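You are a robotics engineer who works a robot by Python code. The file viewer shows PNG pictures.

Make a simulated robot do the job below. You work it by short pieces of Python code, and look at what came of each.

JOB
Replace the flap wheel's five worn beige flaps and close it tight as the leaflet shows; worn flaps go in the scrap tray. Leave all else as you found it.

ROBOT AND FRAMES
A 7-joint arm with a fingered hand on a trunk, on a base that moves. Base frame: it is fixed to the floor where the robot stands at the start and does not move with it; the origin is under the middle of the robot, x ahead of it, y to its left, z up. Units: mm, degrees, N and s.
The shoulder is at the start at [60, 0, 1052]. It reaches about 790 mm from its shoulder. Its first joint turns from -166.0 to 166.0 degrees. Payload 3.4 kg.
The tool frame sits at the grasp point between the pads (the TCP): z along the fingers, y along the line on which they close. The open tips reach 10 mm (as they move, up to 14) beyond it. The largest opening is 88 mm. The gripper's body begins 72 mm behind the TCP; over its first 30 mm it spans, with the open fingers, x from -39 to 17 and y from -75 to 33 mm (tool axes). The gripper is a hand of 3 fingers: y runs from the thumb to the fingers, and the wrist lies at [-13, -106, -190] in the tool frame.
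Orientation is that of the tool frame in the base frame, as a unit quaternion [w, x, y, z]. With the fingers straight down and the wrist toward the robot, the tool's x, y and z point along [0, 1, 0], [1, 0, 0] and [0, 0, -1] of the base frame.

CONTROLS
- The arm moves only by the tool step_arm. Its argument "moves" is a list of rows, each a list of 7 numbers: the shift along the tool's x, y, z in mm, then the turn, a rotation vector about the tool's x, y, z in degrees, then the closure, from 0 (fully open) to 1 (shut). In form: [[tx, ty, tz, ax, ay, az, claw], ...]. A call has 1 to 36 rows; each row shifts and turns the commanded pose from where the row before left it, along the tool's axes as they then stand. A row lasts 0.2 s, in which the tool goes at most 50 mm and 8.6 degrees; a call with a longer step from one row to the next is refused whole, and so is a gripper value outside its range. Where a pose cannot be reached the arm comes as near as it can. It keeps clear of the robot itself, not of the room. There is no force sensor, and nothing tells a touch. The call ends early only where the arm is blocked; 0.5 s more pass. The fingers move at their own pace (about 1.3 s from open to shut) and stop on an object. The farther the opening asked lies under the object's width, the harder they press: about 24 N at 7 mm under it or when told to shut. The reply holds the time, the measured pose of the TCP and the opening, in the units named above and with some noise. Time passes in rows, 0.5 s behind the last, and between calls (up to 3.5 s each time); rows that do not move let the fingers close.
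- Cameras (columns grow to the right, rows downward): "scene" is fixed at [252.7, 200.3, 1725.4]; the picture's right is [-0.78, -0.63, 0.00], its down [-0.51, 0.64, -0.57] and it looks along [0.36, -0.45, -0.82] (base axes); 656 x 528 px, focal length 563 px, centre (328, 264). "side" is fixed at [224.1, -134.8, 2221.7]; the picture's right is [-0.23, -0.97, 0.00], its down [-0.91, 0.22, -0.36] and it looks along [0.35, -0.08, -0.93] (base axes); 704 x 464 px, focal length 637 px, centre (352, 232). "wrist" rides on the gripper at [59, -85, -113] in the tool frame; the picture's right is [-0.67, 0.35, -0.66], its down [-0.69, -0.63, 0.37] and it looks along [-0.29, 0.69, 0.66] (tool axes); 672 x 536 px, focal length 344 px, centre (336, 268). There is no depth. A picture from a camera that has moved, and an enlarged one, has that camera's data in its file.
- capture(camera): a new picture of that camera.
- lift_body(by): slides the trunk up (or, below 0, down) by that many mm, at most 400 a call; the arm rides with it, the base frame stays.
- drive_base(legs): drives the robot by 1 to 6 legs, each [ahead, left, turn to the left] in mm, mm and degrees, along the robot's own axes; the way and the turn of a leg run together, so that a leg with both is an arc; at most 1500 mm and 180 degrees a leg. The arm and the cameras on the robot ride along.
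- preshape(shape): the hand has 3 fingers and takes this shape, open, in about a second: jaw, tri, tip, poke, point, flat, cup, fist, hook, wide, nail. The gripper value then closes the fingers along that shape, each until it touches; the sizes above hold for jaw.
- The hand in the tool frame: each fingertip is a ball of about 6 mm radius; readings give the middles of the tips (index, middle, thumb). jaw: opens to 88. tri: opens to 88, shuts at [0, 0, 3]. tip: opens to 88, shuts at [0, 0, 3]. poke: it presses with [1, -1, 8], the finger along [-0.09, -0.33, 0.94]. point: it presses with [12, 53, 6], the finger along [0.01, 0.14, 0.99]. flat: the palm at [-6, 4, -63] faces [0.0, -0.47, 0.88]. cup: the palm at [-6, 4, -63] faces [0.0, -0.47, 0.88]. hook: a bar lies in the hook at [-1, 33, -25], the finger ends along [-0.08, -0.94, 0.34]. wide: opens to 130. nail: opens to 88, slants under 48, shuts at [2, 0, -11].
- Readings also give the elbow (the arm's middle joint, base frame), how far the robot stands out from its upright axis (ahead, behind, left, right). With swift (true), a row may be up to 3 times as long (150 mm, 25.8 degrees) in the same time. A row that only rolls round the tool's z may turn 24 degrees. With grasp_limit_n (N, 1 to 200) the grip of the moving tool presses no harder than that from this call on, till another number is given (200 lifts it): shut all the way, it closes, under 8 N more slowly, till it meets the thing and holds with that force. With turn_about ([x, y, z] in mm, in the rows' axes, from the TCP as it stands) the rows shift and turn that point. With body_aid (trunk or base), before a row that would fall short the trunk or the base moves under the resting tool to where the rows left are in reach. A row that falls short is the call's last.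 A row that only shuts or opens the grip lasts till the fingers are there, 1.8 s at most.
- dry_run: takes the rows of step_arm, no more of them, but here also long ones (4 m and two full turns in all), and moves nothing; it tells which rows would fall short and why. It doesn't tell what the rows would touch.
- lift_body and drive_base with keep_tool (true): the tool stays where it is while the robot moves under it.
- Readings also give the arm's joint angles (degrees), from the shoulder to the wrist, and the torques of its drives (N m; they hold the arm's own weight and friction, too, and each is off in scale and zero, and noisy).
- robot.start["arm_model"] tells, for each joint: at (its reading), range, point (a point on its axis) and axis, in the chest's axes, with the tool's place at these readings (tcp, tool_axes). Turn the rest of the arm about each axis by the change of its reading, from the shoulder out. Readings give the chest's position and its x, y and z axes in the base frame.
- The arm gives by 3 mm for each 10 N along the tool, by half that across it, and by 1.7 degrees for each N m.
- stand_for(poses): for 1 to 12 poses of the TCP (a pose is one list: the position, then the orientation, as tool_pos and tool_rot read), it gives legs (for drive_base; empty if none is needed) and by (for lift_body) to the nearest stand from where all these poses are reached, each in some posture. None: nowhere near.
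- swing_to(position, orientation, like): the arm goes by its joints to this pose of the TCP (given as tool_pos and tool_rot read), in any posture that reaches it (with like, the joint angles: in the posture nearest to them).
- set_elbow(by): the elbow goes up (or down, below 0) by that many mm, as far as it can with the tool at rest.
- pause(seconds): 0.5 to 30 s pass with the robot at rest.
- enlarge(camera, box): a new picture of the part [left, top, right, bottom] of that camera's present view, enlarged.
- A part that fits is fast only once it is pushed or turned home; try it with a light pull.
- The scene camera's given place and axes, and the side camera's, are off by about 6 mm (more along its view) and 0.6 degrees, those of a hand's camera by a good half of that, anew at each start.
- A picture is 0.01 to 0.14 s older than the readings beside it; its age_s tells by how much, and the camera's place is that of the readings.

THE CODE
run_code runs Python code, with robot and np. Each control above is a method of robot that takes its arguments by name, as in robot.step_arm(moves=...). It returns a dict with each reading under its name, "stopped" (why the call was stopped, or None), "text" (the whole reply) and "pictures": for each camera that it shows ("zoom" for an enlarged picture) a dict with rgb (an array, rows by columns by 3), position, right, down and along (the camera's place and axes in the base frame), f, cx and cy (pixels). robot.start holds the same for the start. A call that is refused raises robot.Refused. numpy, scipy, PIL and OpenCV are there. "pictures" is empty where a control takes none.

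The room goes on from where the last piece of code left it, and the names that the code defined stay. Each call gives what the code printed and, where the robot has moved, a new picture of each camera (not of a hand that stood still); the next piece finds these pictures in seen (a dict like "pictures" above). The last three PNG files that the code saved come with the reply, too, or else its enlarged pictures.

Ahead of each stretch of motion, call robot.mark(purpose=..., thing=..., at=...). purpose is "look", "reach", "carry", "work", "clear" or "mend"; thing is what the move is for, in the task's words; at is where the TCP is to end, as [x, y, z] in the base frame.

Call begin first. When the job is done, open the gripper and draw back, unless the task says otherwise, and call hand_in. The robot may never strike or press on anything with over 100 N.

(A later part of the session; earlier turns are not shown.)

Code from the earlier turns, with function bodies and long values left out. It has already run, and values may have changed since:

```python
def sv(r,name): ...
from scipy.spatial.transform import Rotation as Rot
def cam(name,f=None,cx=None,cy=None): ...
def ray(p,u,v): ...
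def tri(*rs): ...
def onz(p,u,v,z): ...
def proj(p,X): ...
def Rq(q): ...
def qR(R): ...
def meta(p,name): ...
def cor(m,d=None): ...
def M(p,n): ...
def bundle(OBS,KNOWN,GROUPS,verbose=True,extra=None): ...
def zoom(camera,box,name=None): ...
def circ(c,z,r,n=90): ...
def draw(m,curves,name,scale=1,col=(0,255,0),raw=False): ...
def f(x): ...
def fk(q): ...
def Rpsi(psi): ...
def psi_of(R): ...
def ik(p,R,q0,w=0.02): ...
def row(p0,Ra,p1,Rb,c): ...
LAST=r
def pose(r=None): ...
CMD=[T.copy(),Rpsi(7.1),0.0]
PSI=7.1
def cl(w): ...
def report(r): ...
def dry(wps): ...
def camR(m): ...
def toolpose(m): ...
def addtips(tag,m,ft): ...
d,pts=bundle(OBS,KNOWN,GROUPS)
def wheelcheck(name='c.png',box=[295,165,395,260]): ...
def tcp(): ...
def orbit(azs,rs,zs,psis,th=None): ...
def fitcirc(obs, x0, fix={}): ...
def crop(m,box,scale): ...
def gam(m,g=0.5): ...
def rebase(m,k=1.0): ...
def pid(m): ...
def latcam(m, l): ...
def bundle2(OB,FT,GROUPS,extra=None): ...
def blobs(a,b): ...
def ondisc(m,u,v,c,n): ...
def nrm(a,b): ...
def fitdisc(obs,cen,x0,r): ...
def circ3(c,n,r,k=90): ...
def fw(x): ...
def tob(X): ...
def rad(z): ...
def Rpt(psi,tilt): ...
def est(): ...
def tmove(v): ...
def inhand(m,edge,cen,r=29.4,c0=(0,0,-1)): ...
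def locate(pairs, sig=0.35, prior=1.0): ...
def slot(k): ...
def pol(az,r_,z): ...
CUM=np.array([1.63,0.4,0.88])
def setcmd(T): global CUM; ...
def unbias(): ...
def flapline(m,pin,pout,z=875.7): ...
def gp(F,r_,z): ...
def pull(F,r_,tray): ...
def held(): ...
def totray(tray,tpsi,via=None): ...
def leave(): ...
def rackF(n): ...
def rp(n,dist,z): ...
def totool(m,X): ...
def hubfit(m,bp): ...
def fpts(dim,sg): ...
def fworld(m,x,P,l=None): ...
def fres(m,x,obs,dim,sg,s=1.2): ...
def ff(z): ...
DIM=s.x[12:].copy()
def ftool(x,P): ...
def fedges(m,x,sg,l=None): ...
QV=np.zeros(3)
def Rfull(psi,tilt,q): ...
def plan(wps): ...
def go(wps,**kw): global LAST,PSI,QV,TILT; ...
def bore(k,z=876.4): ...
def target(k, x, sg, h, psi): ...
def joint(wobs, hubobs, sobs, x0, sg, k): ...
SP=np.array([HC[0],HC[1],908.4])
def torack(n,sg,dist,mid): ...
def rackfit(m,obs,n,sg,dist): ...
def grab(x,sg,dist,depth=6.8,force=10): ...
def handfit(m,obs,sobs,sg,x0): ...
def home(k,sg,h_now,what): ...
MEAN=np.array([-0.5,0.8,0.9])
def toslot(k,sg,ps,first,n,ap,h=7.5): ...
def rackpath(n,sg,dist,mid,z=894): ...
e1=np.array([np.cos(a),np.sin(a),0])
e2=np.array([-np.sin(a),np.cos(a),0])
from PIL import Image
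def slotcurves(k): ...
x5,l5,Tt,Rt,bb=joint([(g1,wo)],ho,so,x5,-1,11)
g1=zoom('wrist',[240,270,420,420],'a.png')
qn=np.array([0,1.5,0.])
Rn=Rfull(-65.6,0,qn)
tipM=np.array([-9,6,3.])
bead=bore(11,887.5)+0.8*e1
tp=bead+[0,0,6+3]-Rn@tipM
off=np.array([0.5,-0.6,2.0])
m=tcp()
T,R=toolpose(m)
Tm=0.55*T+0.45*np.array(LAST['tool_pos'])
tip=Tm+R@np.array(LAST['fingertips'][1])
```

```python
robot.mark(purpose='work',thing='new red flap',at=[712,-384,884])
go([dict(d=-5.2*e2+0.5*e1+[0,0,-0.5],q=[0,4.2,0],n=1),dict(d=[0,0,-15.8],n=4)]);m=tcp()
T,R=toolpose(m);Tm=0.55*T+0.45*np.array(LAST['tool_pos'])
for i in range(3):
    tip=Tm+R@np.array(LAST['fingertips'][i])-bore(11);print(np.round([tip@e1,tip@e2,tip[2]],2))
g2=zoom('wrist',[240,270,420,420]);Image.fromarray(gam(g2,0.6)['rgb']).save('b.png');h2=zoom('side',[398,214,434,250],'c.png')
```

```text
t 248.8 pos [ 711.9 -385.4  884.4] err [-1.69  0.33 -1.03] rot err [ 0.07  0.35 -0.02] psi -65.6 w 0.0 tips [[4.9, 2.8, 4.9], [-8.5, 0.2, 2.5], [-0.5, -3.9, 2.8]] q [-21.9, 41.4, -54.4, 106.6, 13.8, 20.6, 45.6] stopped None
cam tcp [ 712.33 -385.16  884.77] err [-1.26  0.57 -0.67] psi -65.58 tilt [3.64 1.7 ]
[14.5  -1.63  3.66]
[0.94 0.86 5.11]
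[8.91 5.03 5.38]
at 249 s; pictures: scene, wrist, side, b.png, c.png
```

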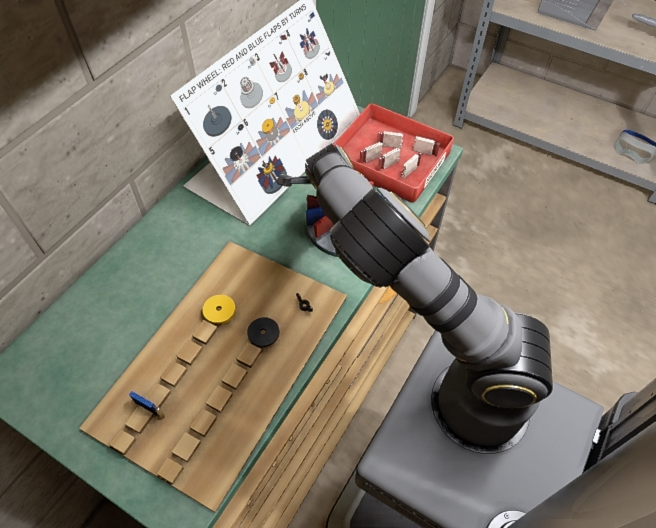

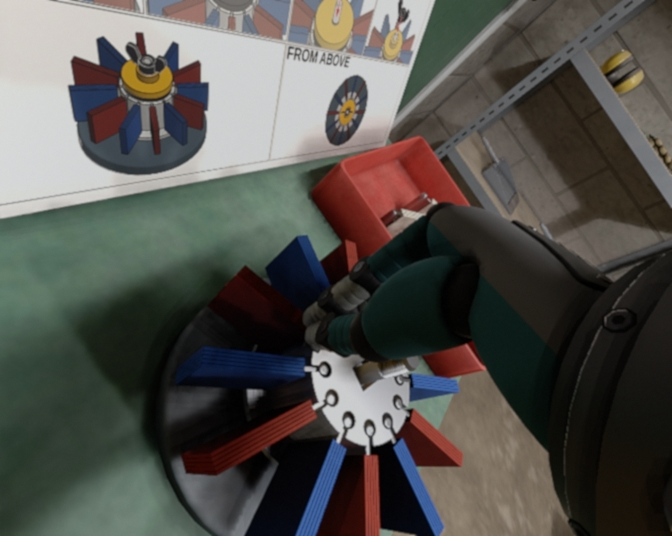

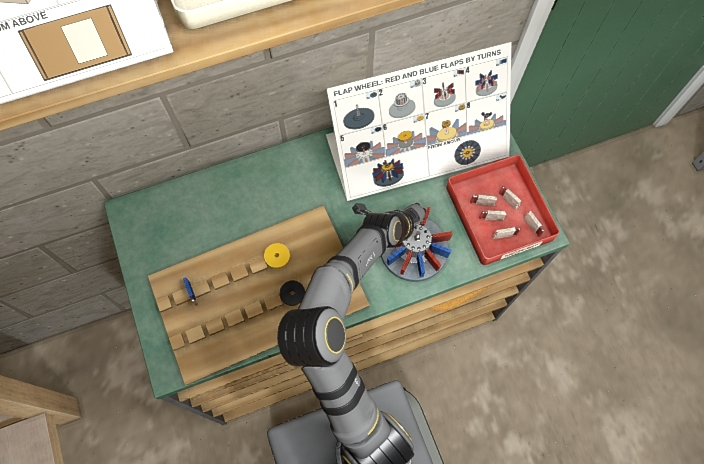

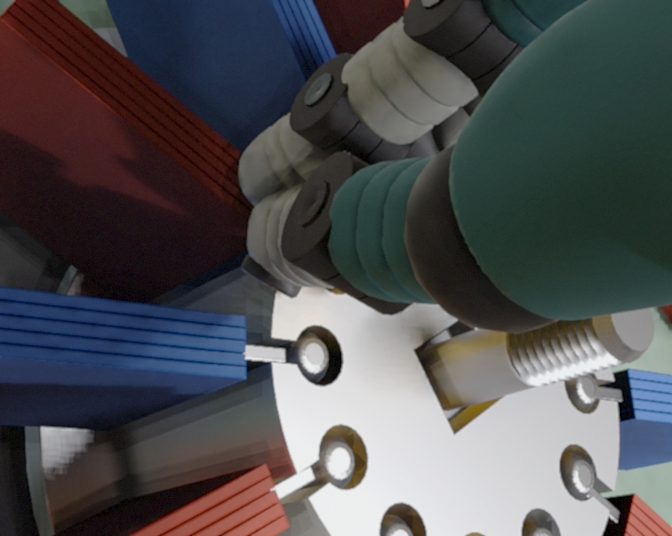

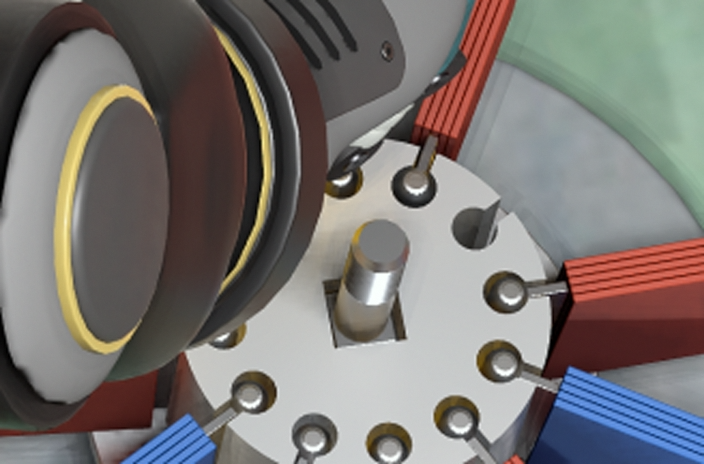

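```python
n_='B2';sg=1;dist=32
psi=rackF(n_)[2]+90*sg;print(psi,rp(n_,dist,841),CUM,MEAN)
mid=[dict(d=[0,6,30],n=1),dict(p=[690,-320,935],psi=-42,q=[0,0,0],n=3),dict(p=[660,-200,935],psi=5,n=6)]
dry(rackpath(n_,sg,dist,mid))
rows,st=plan(rackpath(n_,sg,dist,mid))
q=np.array(LAST['joint angles']);
print(len(rows))
```

```text
100.37502408631295 [696.16 120.69 841.  ] [-0.5  0.8  0.9] [-0.5  0.8  0.9]
25 every row is in reach
fingertips at the last pose, as now bent (base frame): [[690.0, 123.0, 856.0], [704.0, 123.0, 857.0], [697.0, 117.0, 857.0]]
25
at 249 s; pictures: scene, wrist, side
```

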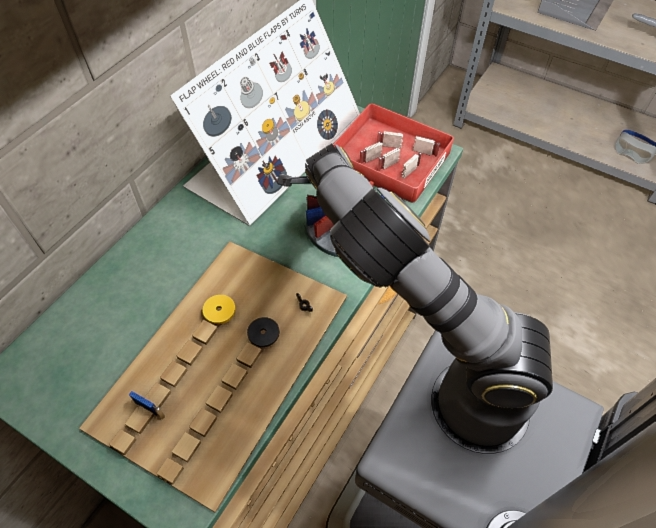

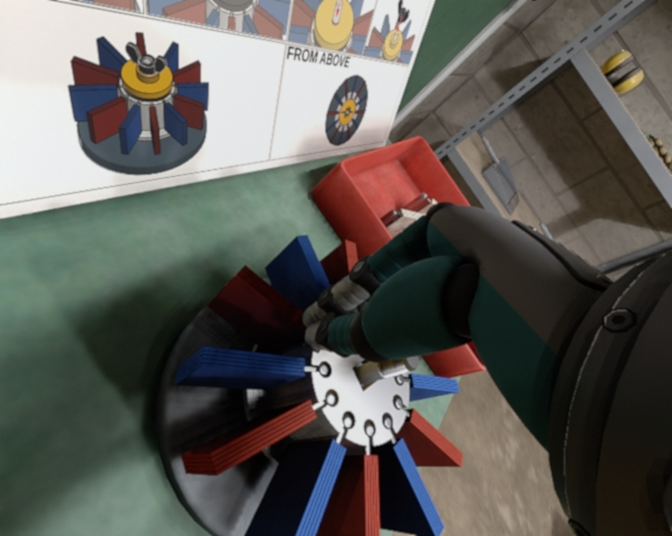

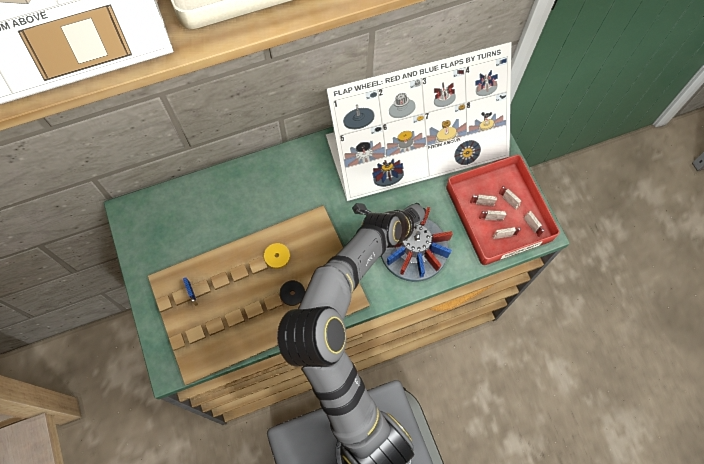

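```python
torack(n_,sg,dist,mid)
g1=zoom('wrist',[205,275,325,395]);
T,R=toolpose(g1);Tm=0.55*T+0.45*np.array(LAST['tool_pos'])
x0=np.r_[R.T@(pts[n_]*[1,1,0]+[0,0,848.4]-Tm),0,0,0]
Image.fromarray(gam(g1,0.7)['rgb']).save('a.png')
h2=zoom('side',[376,200,456,285],'b.png');h3=zoom('scene',[300,160,400,255],'c.png')
print({k:np.round(proj(cor(g1),fworld(g1,x0,v)),0).tolist() for k,v in fpts(DIM,sg).items()})
```

```text
t 254.9 pos [696.1 120.7 858. ] err [-0.06  0.01 -3.  ] rot err [-0.09 -0.24  0.07] psi 100.4 w 18.9 tips [[5.7, 15.0, 2.7], [-8.9, 15.1, 2.8], [-0.2, -15.0, 1.9]] q [-18.5, 53.2, -1.7, 68.0, 45.3, 57.7, -100.5] stopped None
cam tcp [698.11 122.11 859.19] err [ 1.95  1.43 -1.81] psi 100.37 tilt [ 0.14 -0.01]
{'bt': [320.0, 57.0], 'bb': [151.0, 165.0], 'otn': [673.0, 417.0], 'otf': [695.0, 363.0], 'obn': [468.0, 471.0], 'obf': [493.0, 423.0], 'itn': [380.0, 151.0], 'itf': [413.0, 102.0], 'ibn': [203.0, 246.0], 'ibf': [236.0, 201.0]}
at 255 s; pictures: scene, wrist, side, a.png, b.png, c.png
```

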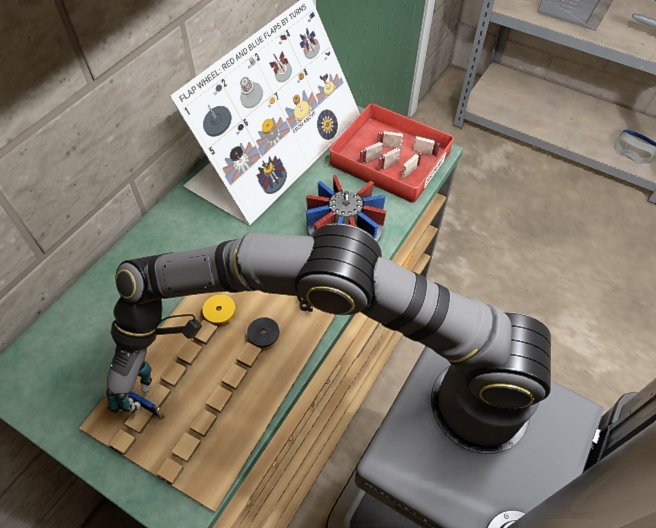

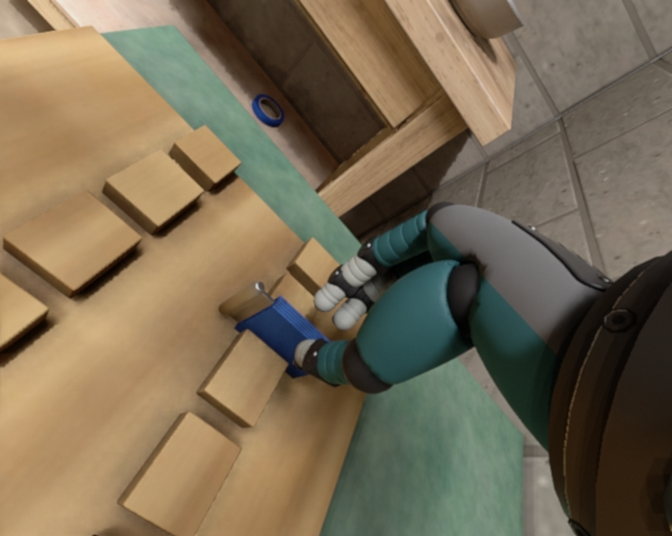

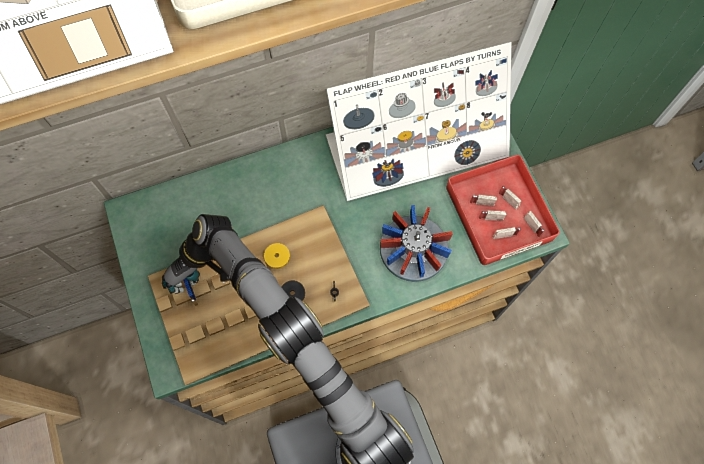

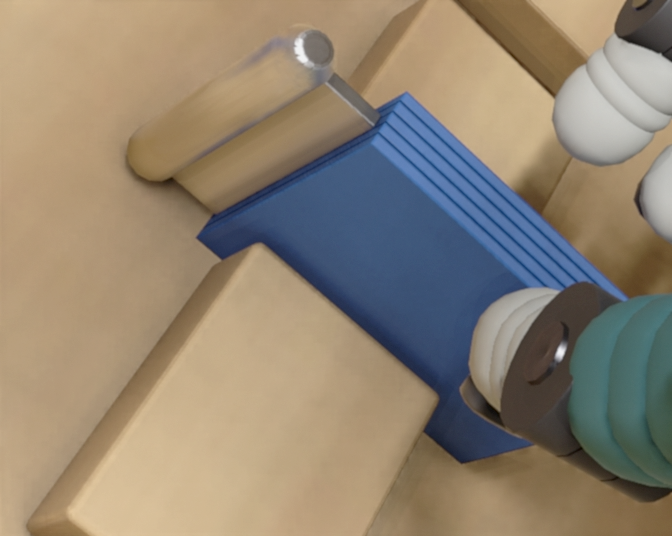

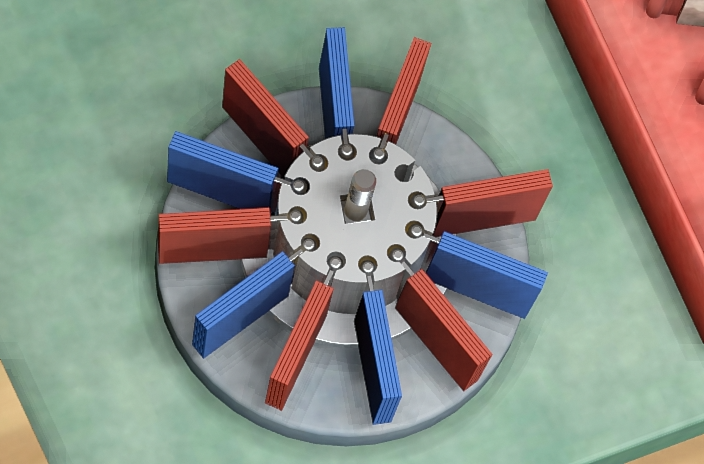

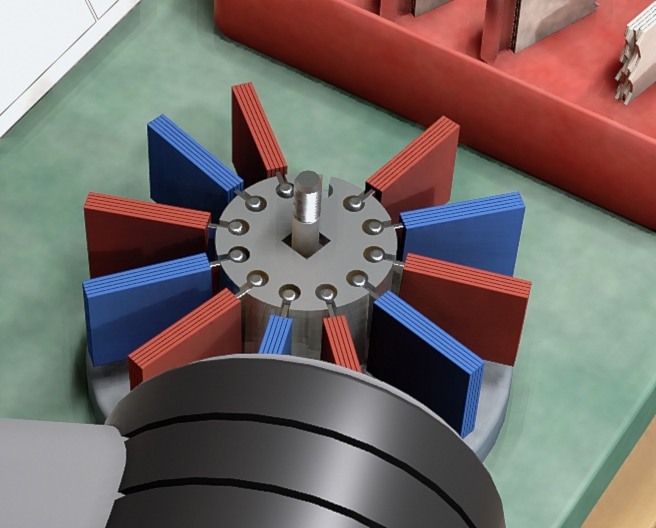

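```python
x=rackfit(g1,{'bt':(315,48),'itn':(373,143),'itf':(407,93),'ibn':(197,237),'obn':(462,463)},n_,sg,dist)
assert np.abs(x[3:6]).max()<3
grab(x,sg,dist)
g1=zoom('wrist',[210,250,360,390]);Image.fromarray(gam(g1,0.7)['rgb']).save('a.png')
x0=np.array([dist,0,-6.8,0,0,0.])
print({k:np.round(proj(cor(g1),fworld(g1,x0,v)),0).tolist() for k,v in fpts(DIM,sg).items()})
h2=zoom('side',[170,268,210,312],'b.png');h3=zoom('scene',[120,380,175,430],'c.png')
```

```text
prior [33.19 -0.59 10.18  0.    0.    0.  ] fit [34.21 -0.19 10.3  -0.19  0.2   0.17] 0.8
move [ 2.21  0.12 17.21]
t 257.2 pos [696.5 121.7 843.8] err [2.53 1.29 0.01] rot err [-0.1  -0.12  0.07] psi 100.4 w 4.0 tips [[4.6, 6.2, 4.3], [-8.6, 7.1, 2.8], [0.0, -8.9, 1.4]] q [-18.2, 54.7, -1.1, 68.5, 45.8, 56.1, -101.9] stopped None
{'bt': [334.0, 98.0], 'bb': [168.0, 203.0], 'otn': [649.0, 430.0], 'otf': [666.0, 382.0], 'obn': [450.0, 482.0], 'obf': [470.0, 439.0], 'itn': [389.0, 185.0], 'itf': [416.0, 141.0], 'ibn': [214.0, 277.0], 'ibf': [242.0, 237.0]}
at 257 s; pictures: scene, wrist, side, a.png, b.png, c.png
```

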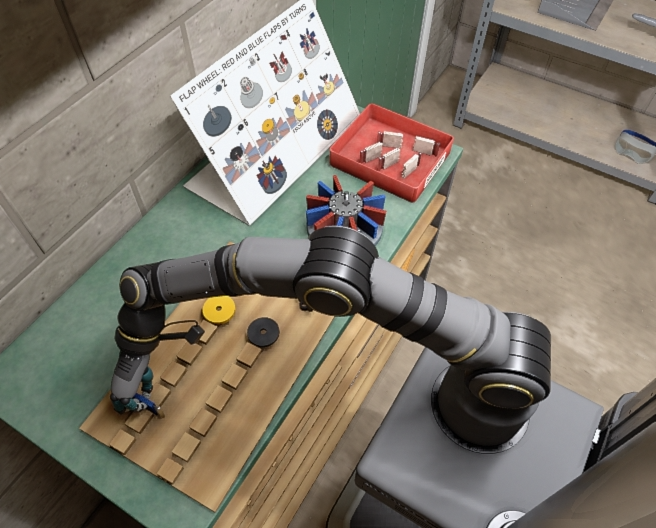

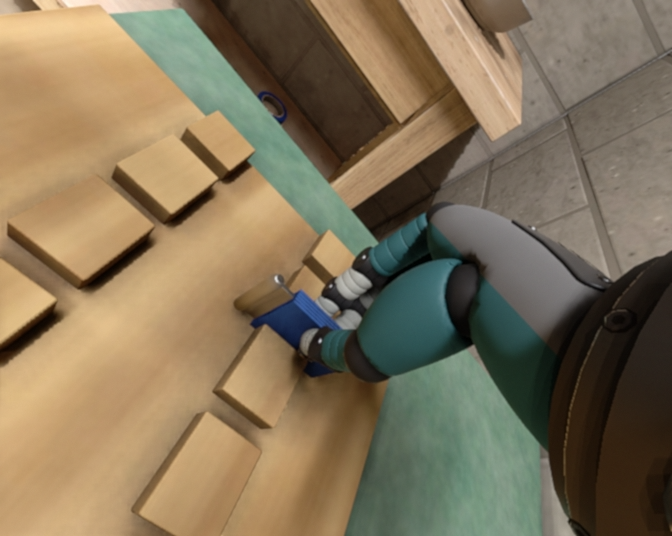

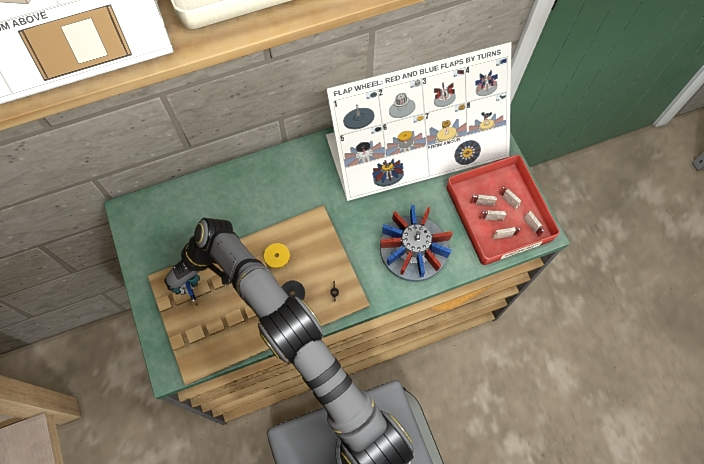

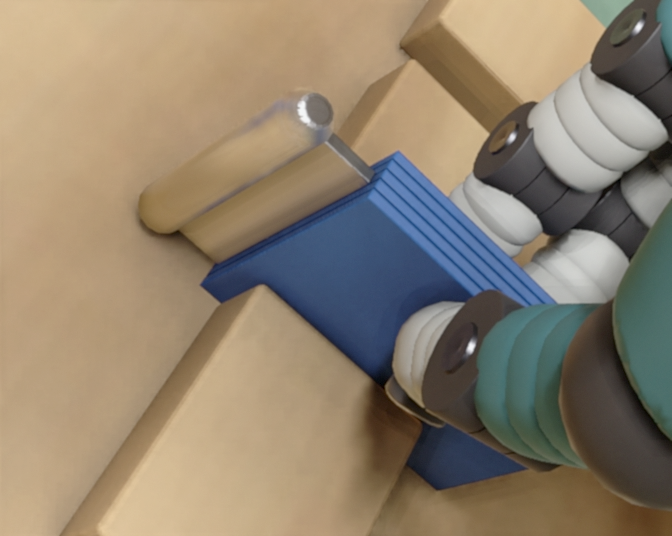

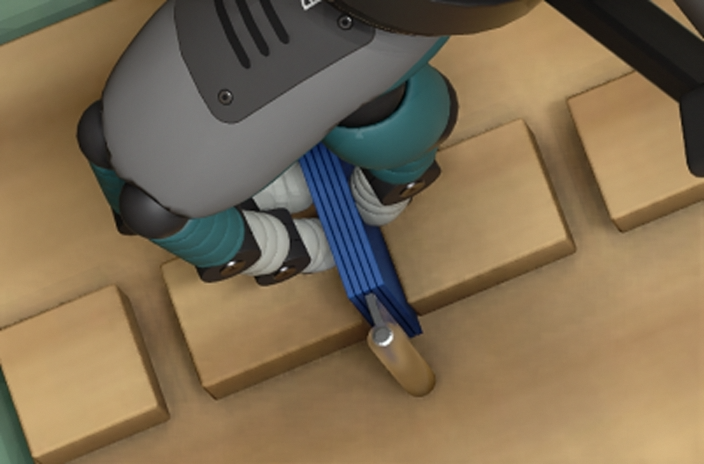

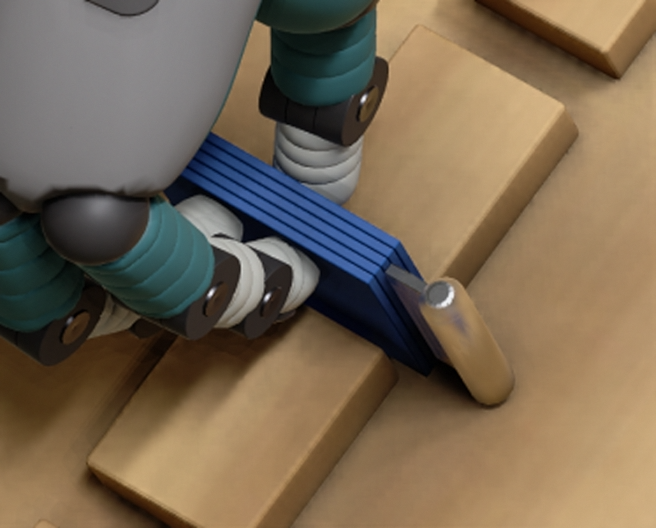

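```python
XF=handfit(g1,{'bt':(314,109),'itn':(371,195),'itf':(399,151),'ibn':(201,285),'obn':(438,490)},[(h2,{'bt':(384,336)}),(h3,{'bt':(440,293)})],sg,np.array([33,0,-4.8,0,0,0.]))
k=2;ps=slot(2)+90
a=np.radians(slot(k));e1=np.array([np.cos(a),np.sin(a),0]);e2=np.array([-np.sin(a),np.cos(a),0])
tp,q=target(k,XF,sg,0,ps)
robot.mark(purpose='carry',thing='new blue flap',at=[float(v) for v in tp-[0,0,40]])
toslot(k,sg,ps,[dict(d=[0,0,20],n=1),dict(d=[0,-4,24],n=1),dict(d=[2,-32,22],n=1)],13,[26,24,6],h=9.5)
g1=zoom('wrist',[210,250,360,390]);Image.fromarray(gam(g1,0.7)['rgb']).save('a.png')
g2=zoom('wrist',[130,200,290,360],'b.png');h2=zoom('side',[400,214,444,254],'c.png');h3=zoom('scene',[318,168,385,238])
print({k_:np.round(proj(cor(g1),fworld(g1,XF,v)),0).tolist() for k_,v in fpts(DIM,sg).items()})
print({j:np.round(proj(cor(g2),bore(j)),0).tolist() for j in range(12)},proj(cor(g2),SP))
print({k_:np.round(proj(cor(h2),fworld(g1,XF,v)),0).tolist() for k_,v in fpts(DIM,sg).items()})
```

```text
in hand [32.66 -1.68 -5.22 -0.58 -0.28  0.02 -0.6  -0.93  0.  ] 1.1
22 every row is in reach
fingertips at the last pose, as now bent (base frame): [[709.0, -445.0, 915.0], [715.0, -457.0, 916.0], [697.0, -456.0, 917.0]]
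t 262.8 pos [ 706.6 -453.8  918.9] err [ 0.41 -1.6  -0.83] rot err [0.06 0.12 0.11] psi 24.0 w 3.6 tips [[4.1, 6.6, 2.9], [-8.8, 7.0, 4.2], [-1.8, -9.0, 1.6]] q [29.7, 40.8, -26.8, 82.4, 61.5, 60.3, -98.2] stopped None
cam tcp [ 707.35 -451.9   918.54] err [ 1.16  0.3  -1.19] psi 24.2 tilt [-0.64  0.09]
{'bt': [315.0, 109.0], 'bb': [154.0, 211.0], 'otn': [634.0, 441.0], 'otf': [652.0, 392.0], 'obn': [438.0, 490.0], 'obf': [459.0, 446.0], 'itn': [370.0, 195.0], 'itf': [399.0, 151.0], 'ibn': [201.0, 285.0], 'ibf': [230.0, 245.0]}
{0: [417.0, 229.0], 1: [428.0, 303.0], 2: [399.0, 372.0], 3: [332.0, 419.0], 4: [240.0, 425.0], 5: [149.0, 384.0], 6: [90.0, 304.0], 7: [85.0, 214.0], 8: [132.0, 143.0], 9: [212.0, 111.0], 10: [298.0, 120.0], 11: [371.0, 163.0]} [360.96 177.26]
{'bt': [416.0, 109.0], 'bb': [393.0, 185.0], 'otn': [655.0, -44.0], 'otf': [630.0, -72.0], 'obn': [626.0, 35.0], 'obf': [601.0, 7.0], 'itn': [473.0, 90.0], 'itf': [448.0, 62.0], 'ibn': [449.0, 167.0], 'ibf': [424.0, 139.0]}
at 263 s; pictures: scene, wrist, side, a.png, b.png, c.png
```

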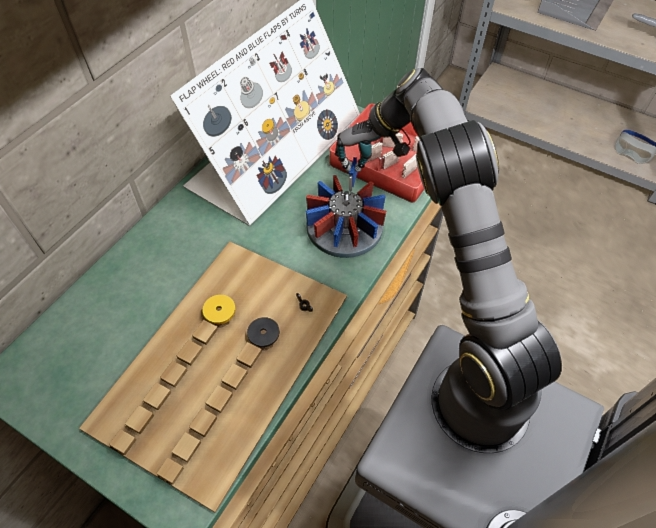

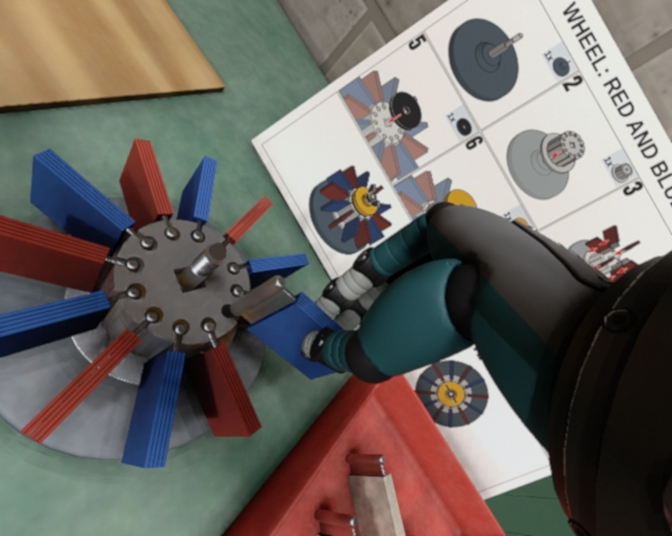

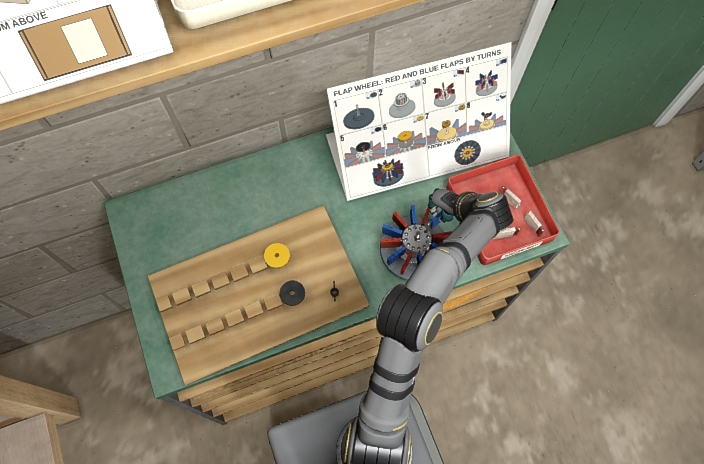

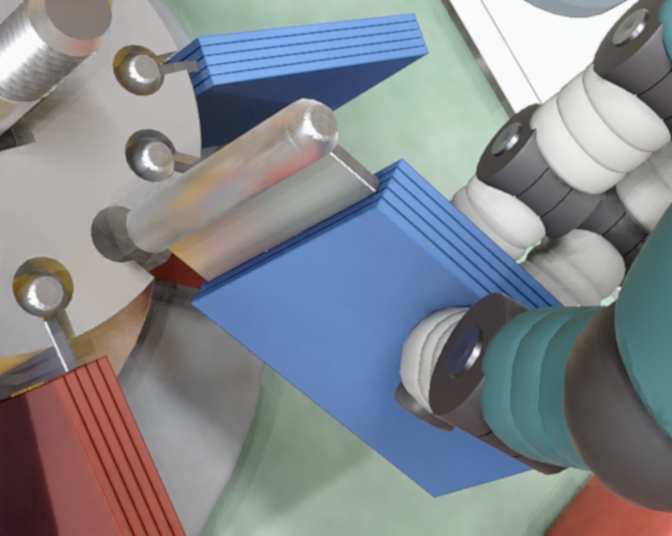

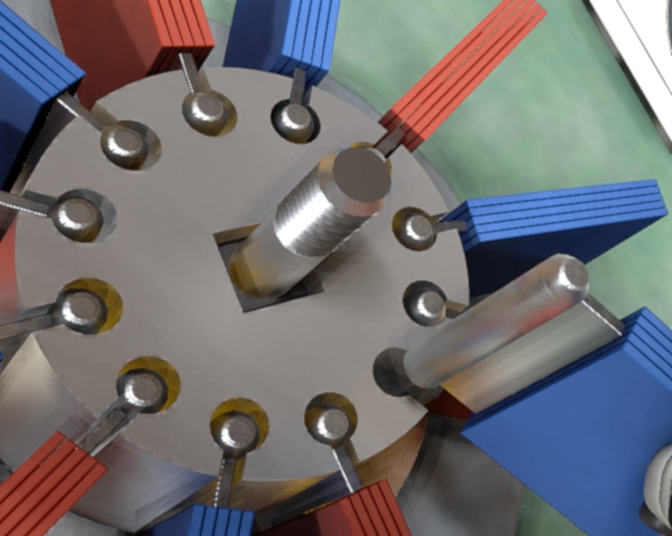

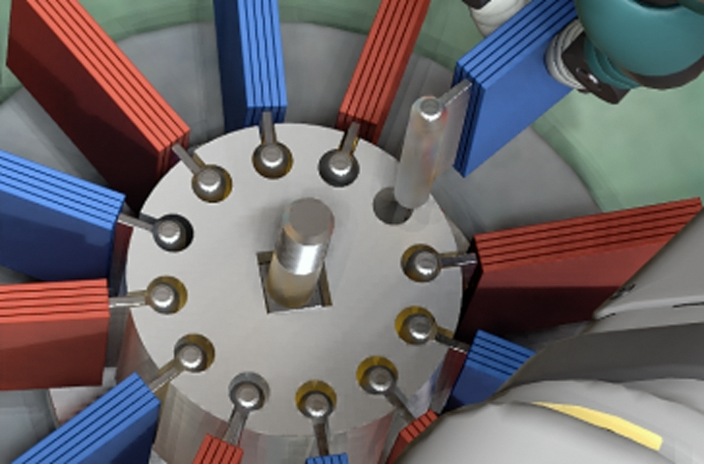

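```python
wo={'bt':(322,124),'itn':(378,203),'itf':(402,159),'ibn':(192,303),'obn':(434,497)}
bp={0:(415,229),1:(425,302),2:(398,372),3:(331,418),4:(239,425),5:(148,384),6:(90,304),7:(84,215),8:(131,144),9:(210,113),10:(295,122)}
ho=[(g2,bore(j),p) for j,p in bp.items()]+[(g2,SP,(361,176))]
so=[(h2,{'bt':(430,106),'itn':(483,85),'itf':(456,62),'ibn':(465,177)})]
x1,l,Tt,Rt,bb=joint([(g1,wo)],ho,so,XF,sg,k)
x1,l,Tt,Rt,bb=joint([(g1,wo)],ho,so,x1,sg,k)
h3=zoom('scene',[330,150,385,210])
draw(h3,slotcurves(2)+slotcurves(3)+fedges(g1,x1,sg,l),'a.png')
draw(latcam(g1,l),slotcurves(2)+slotcurves(3)+fedges(g1,x1,sg,l),'b.png')
draw(h2,slotcurves(2)+slotcurves(3)+fedges(g1,x1,sg,l),'c.png')
```

```text
in hand [31.43 -2.56 -5.52  3.26  1.22 -2.83] lat [-0.37 -0.36  0.9   0.09 -0.02 -0.07] max res 2.9 cost 13.4
foot-bore: radial 0.56 tang -2.87 up 9.68 | top-foot: radial 1.06 tang 2.60 | yaw err 3.0
in hand [31.43 -2.6  -5.57  3.32  1.26 -2.91] lat [-0.36 -0.35  0.88  0.09 -0.02 -0.07] max res 2.9 cost 11.0
foot-bore: radial 0.54 tang -2.94 up 9.71 | top-foot: radial 1.08 tang 2.63 | yaw err 3.0
at 263 s; pictures: a.png, b.png, c.png
```

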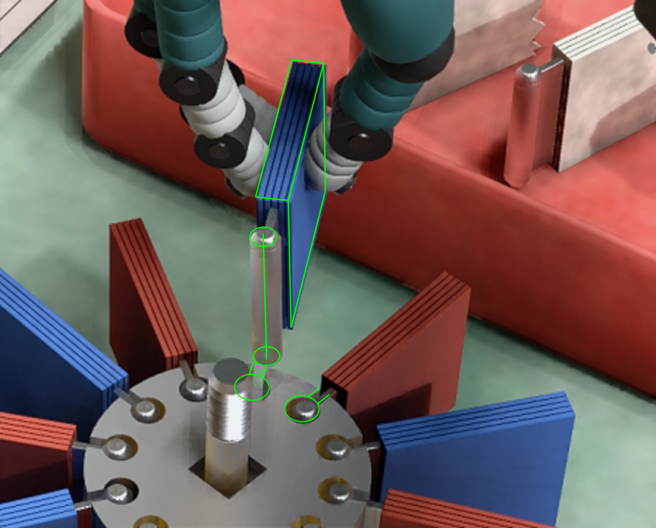

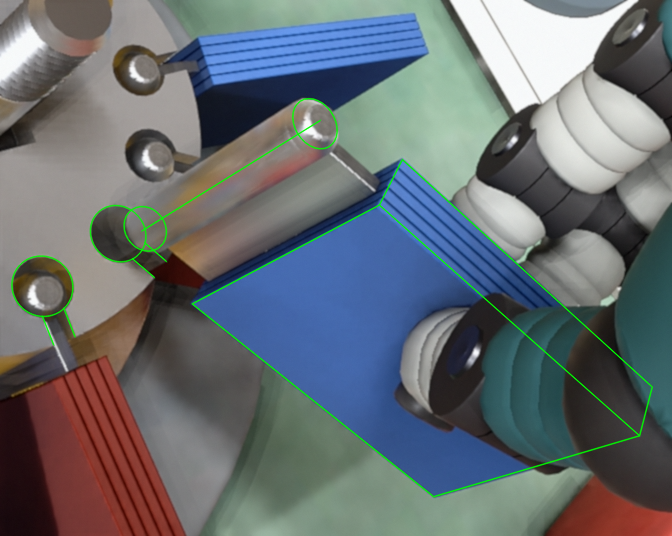

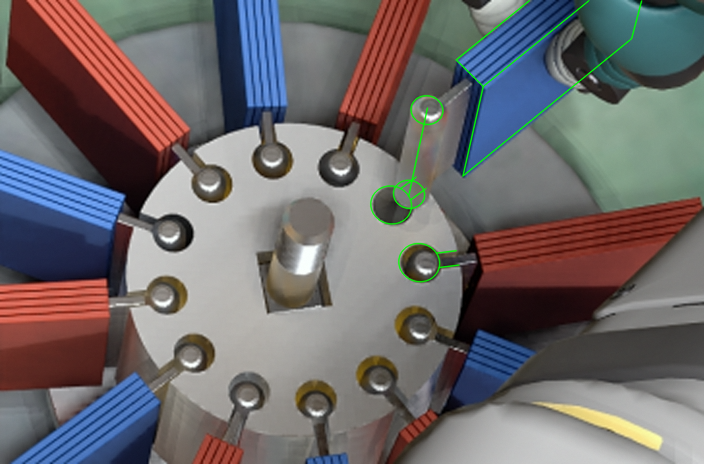

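```python
def correct(x,Tt,Rt,k,sg,h,rad=0.2,tang=0.0,gain=1.0,rot=True):
    a=np.radians(slot(k));u=np.array([np.cos(a),np.sin(a),0]);v=np.array([-np.sin(a),np.cos(a),0])
    Rf=Rt@Rot.from_rotvec(np.radians(x[3:6])).as_matrix();Q=Rpsi(slot(k)+90*sg)@Rf.T if rot else np.eye(3)
    ft=ftool(x,fpts(DIM,sg)['bb']);goal=bore(k,876.4+h)+rad*u+tang*v
    d_=goal-(Tt+Rt@ft);d_[:2]*=gain
    dT=d_-(Q@Rt-Rt)@ft
    qn=np.degrees(Rot.from_matrix(Rpt(PSI,0).T@Q@CMD[1]).as_rotvec());print('dT',dT,'q',qn);return dT,qn
dT,qn=correct(x1,Tt,Rt,k,sg,5.2,rad=0.0)
go([dict(d=dT*[1,1,0]+[0,0,0.5],q=qn,n=1),dict(d=[0,0,dT[2]-0.5],n=2)]);tcp()
g1=zoom('wrist',[210,250,360,390]);draw(gam(g1,0.7),fedges(g1,x1,sg),'a.png')
g2=zoom('wrist',[130,200,290,360],'b.png');h2=zoom('side',[410,214,440,240],'c.png')
print({k_:np.round(proj(cor(g1),fworld(g1,x1,v)),0).tolist() for k_,v in fpts(DIM,sg).items()})
print({j:np.round(proj(cor(g2),bore(j)),0).tolist() for j in range(12)},proj(cor(g2),SP))
```

```text
dT [-1.51  0.81 -3.35] q [-3.23 -1.38  3.08]
t 263.7 pos [ 705.5 -452.   915.8] err [ 0.82 -0.61 -0.58] rot err [-0.14  0.02  0.25] psi 24.0 w 2.9 tips [[5.4, 5.9, 3.2], [-9.0, 7.2, 2.8], [-0.4, -9.0, 1.5]] q [30.7, 37.8, -25.2, 88.7, 66.6, 55.5, -103.3] stopped None
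cam tcp [ 705.37 -453.2   916.37] err [ 0.69 -1.81 -0.01] psi 21.01 tilt [ 3.48 -0.12]
{'bt': [321.0, 120.0], 'bb': [142.0, 231.0], 'otn': [640.0, 436.0], 'otf': [652.0, 387.0], 'obn': [434.0, 497.0], 'obf': [450.0, 452.0], 'itn': [379.0, 205.0], 'itf': [402.0, 160.0], 'ibn': [192.0, 304.0], 'ibf': [218.0, 262.0]}
{0: [401.0, 223.0], 1: [417.0, 299.0], 2: [393.0, 370.0], 3: [330.0, 419.0], 4: [239.0, 430.0], 5: [143.0, 391.0], 6: [77.0, 310.0], 7: [65.0, 216.0], 8: [108.0, 142.0], 9: [187.0, 107.0], 10: [275.0, 115.0], 11: [351.0, 157.0]} [365.15 168.39]
at 264 s; pictures: scene, wrist, side, a.png, b.png, c.png
```

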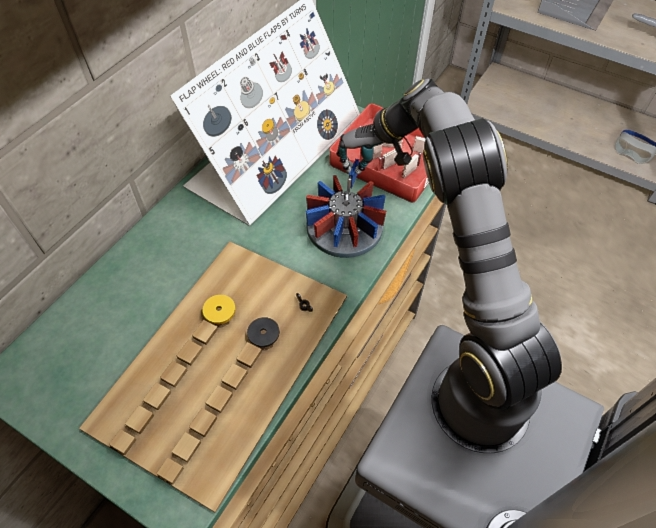

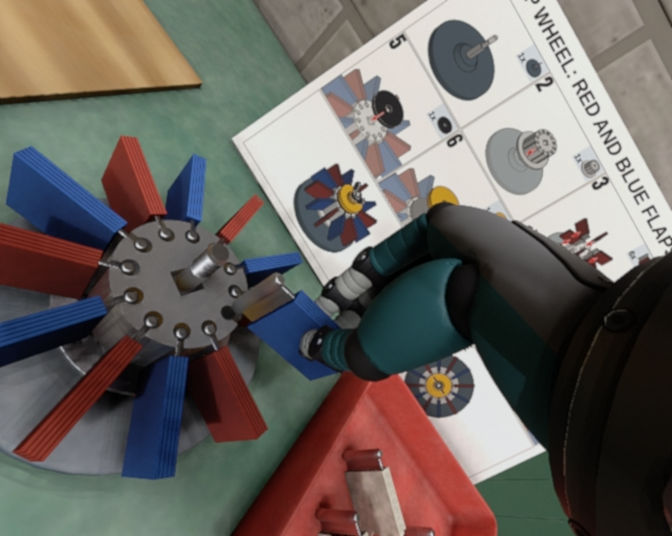

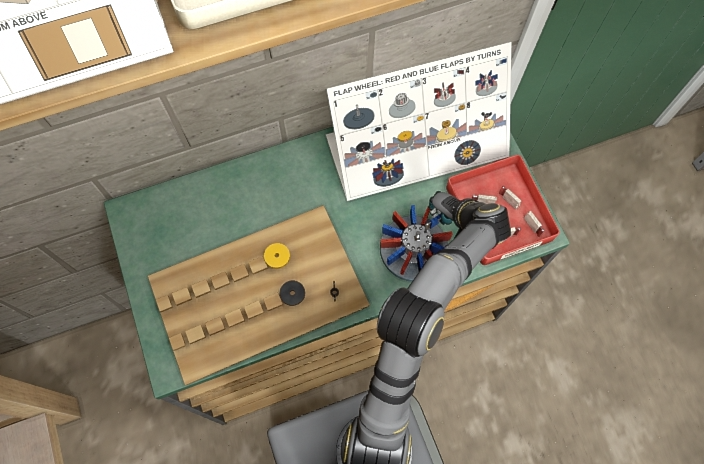

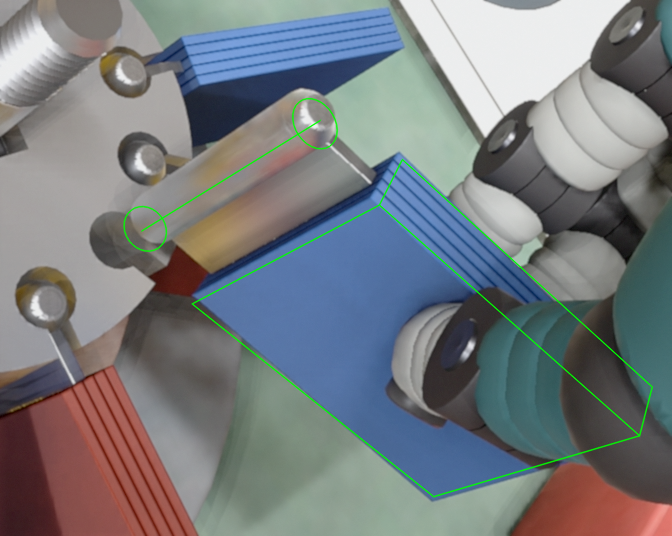

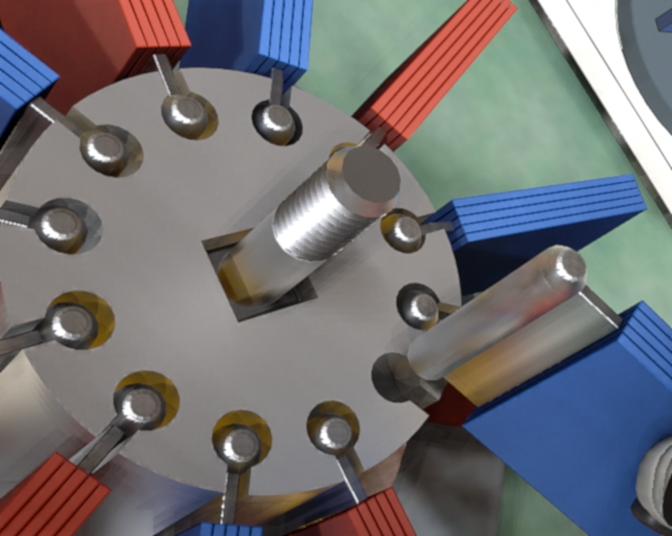

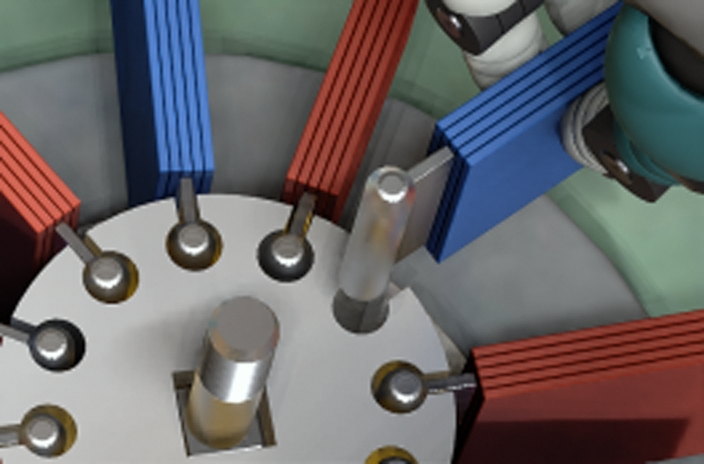

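```python
wo={'bt':(318,114),'itf':(399,153),'ibn':(194,296),'obn':(432,501)}
wo2={'bt':(570,265),'itn':(623,333),'itf':(643,301),'ibn':(464,425)}
bp={0:(403,230),1:(418,306),2:(396,377),3:(333,426),4:(241,438),5:(146,399),6:(81,319),7:(68,225),8:(110,150),9:(189,115),10:(277,123)}
ho=[(g2,bore(j),p) for j,p in bp.items()]+[(g2,SP,(370,175))]
so=[(h2,{'bt':(393,183),'itn':(469,157),'itf':(436,123),'ibn':(439,263)})]
x2,l,Tt,Rt,bb=joint([(g1,wo),(g2,wo2)],ho,so,x1,sg,k)
x2,l,Tt,Rt,bb=joint([(g1,wo),(g2,wo2)],ho,so,x2,sg,k)
h3=zoom('scene',[335,165,375,205])
draw(h3,slotcurves(2)+slotcurves(3)+fedges(g1,x2,sg,l),'a.png')
draw(latcam(gam(g1,0.7),l),slotcurves(2)+slotcurves(3)+fedges(g1,x2,sg,l),'b.png')
draw(h2,slotcurves(2)+slotcurves(3)+fedges(g1,x2,sg,l),'c.png')
```

```text
in hand [32.15 -1.35 -4.96  2.55  0.27 -0.33] lat [-0.01  1.01  0.35  0.07 -0.01 -0.02] max res 5.7 cost 21.7
foot-bore: radial 0.71 tang 1.41 up 5.25 | top-foot: radial -0.73 tang -0.44 | yaw err -2.7
in hand [32.13 -1.23 -4.82  2.57  0.23 -0.26] lat [-0.04  1.    0.39  0.07 -0.02 -0.02] max res 5.6 cost 20.4
foot-bore: radial 0.77 tang 1.48 up 5.15 | top-foot: radial -0.76 tang -0.43 | yaw err -2.8
at 264 s; pictures: a.png, b.png, c.png
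```

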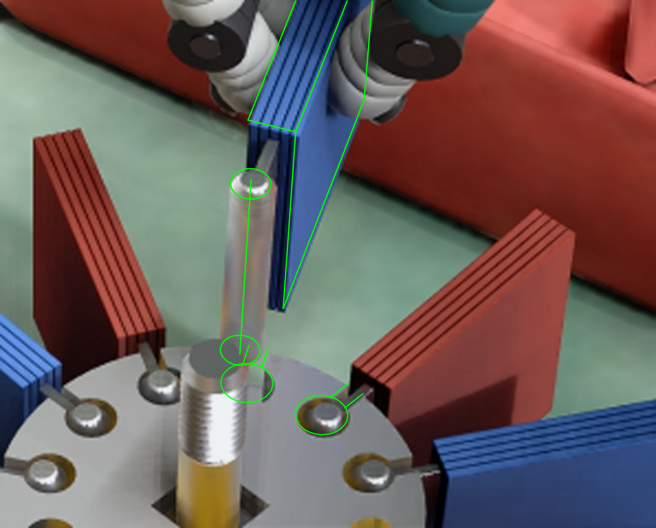

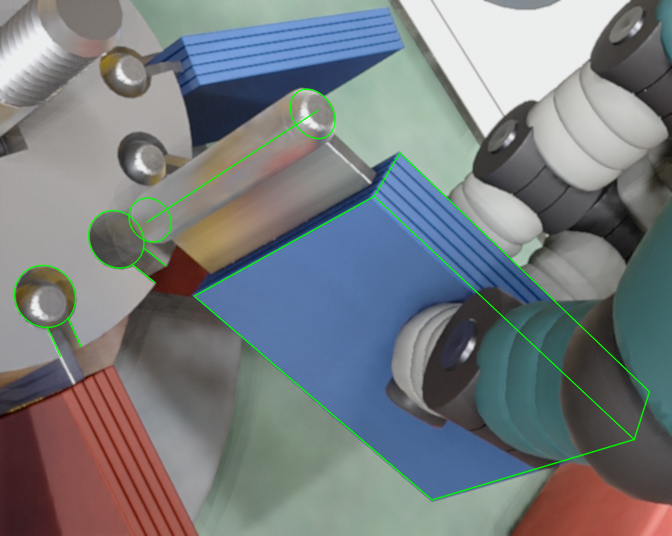

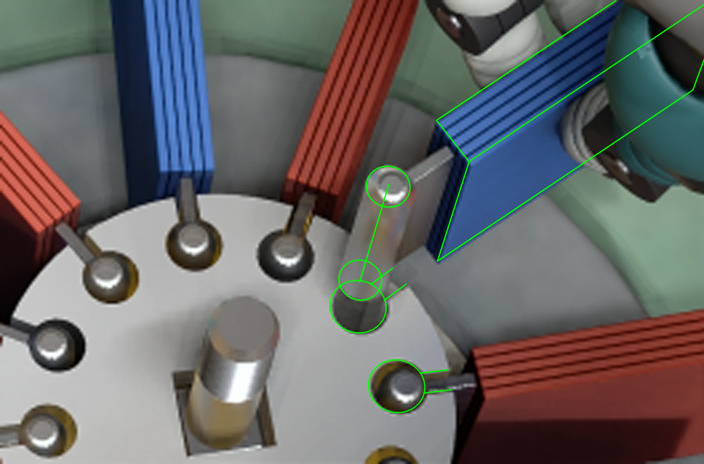

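```python
ft=CMD[1]@ftool(x2,fpts(DIM,sg)['bb'])
Qz=Rot.from_rotvec(np.radians([0,0,2.2])).as_matrix()
dT=-0.75*e1-1.0*e2-(Qz@ft-ft);print(dT)
go([dict(d=dT+[0,0,-0.8],psi=PSI+2.2,n=1),dict(d=[0,0,-2.3],n=1)]);tcp()
g1=zoom('wrist',[210,250,360,390]);Image.fromarray(gam(g1,0.7)['rgb']).save('a.png')
g2=zoom('wrist',[130,200,290,360]);h2=zoom('side',[410,214,440,240],'c.png');h3=zoom('scene',[335,165,375,205],'b.png')
print({k_:np.round(proj(cor(g1),fworld(g1,x2,v)),0).tolist() for k_,v in fpts(DIM,sg).items()})
print({j:np.round(proj(cor(g1),bore(j)),0).tolist() for j in range(4)},proj(cor(g1),SP))
```

```text
[-0.11  0.77 -0.  ]
t 264.5 pos [ 704.3 -451.9  912.5] err [-0.26 -1.28 -0.78] rot err [-0.05  0.05  0.02] psi 26.2 w 3.2 tips [[4.8, 5.8, 4.1], [-9.0, 7.2, 2.8], [-0.4, -9.0, 1.5]] q [31.3, 38.7, -24.7, 87.8, 66.4, 56.7, -104.8] stopped None
cam tcp [ 704.51 -451.31  912.85] err [-0.05 -0.69 -0.43] psi 23.14 tilt [3.54 0.06]
{'bt': [318.0, 110.0], 'bb': [147.0, 222.0], 'otn': [634.0, 439.0], 'otf': [649.0, 392.0], 'obn': [432.0, 500.0], 'obf': [451.0, 457.0], 'itn': [374.0, 196.0], 'itf': [400.0, 153.0], 'ibn': [194.0, 296.0], 'ibf': [222.0, 256.0]}
{0: [157.0, 60.0], 1: [173.0, 147.0], 2: [144.0, 227.0], 3: [72.0, 280.0]} [122.13 -10.79]
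at 265 s; pictures: scene, wrist, side, a.png, c.png, b.png
```

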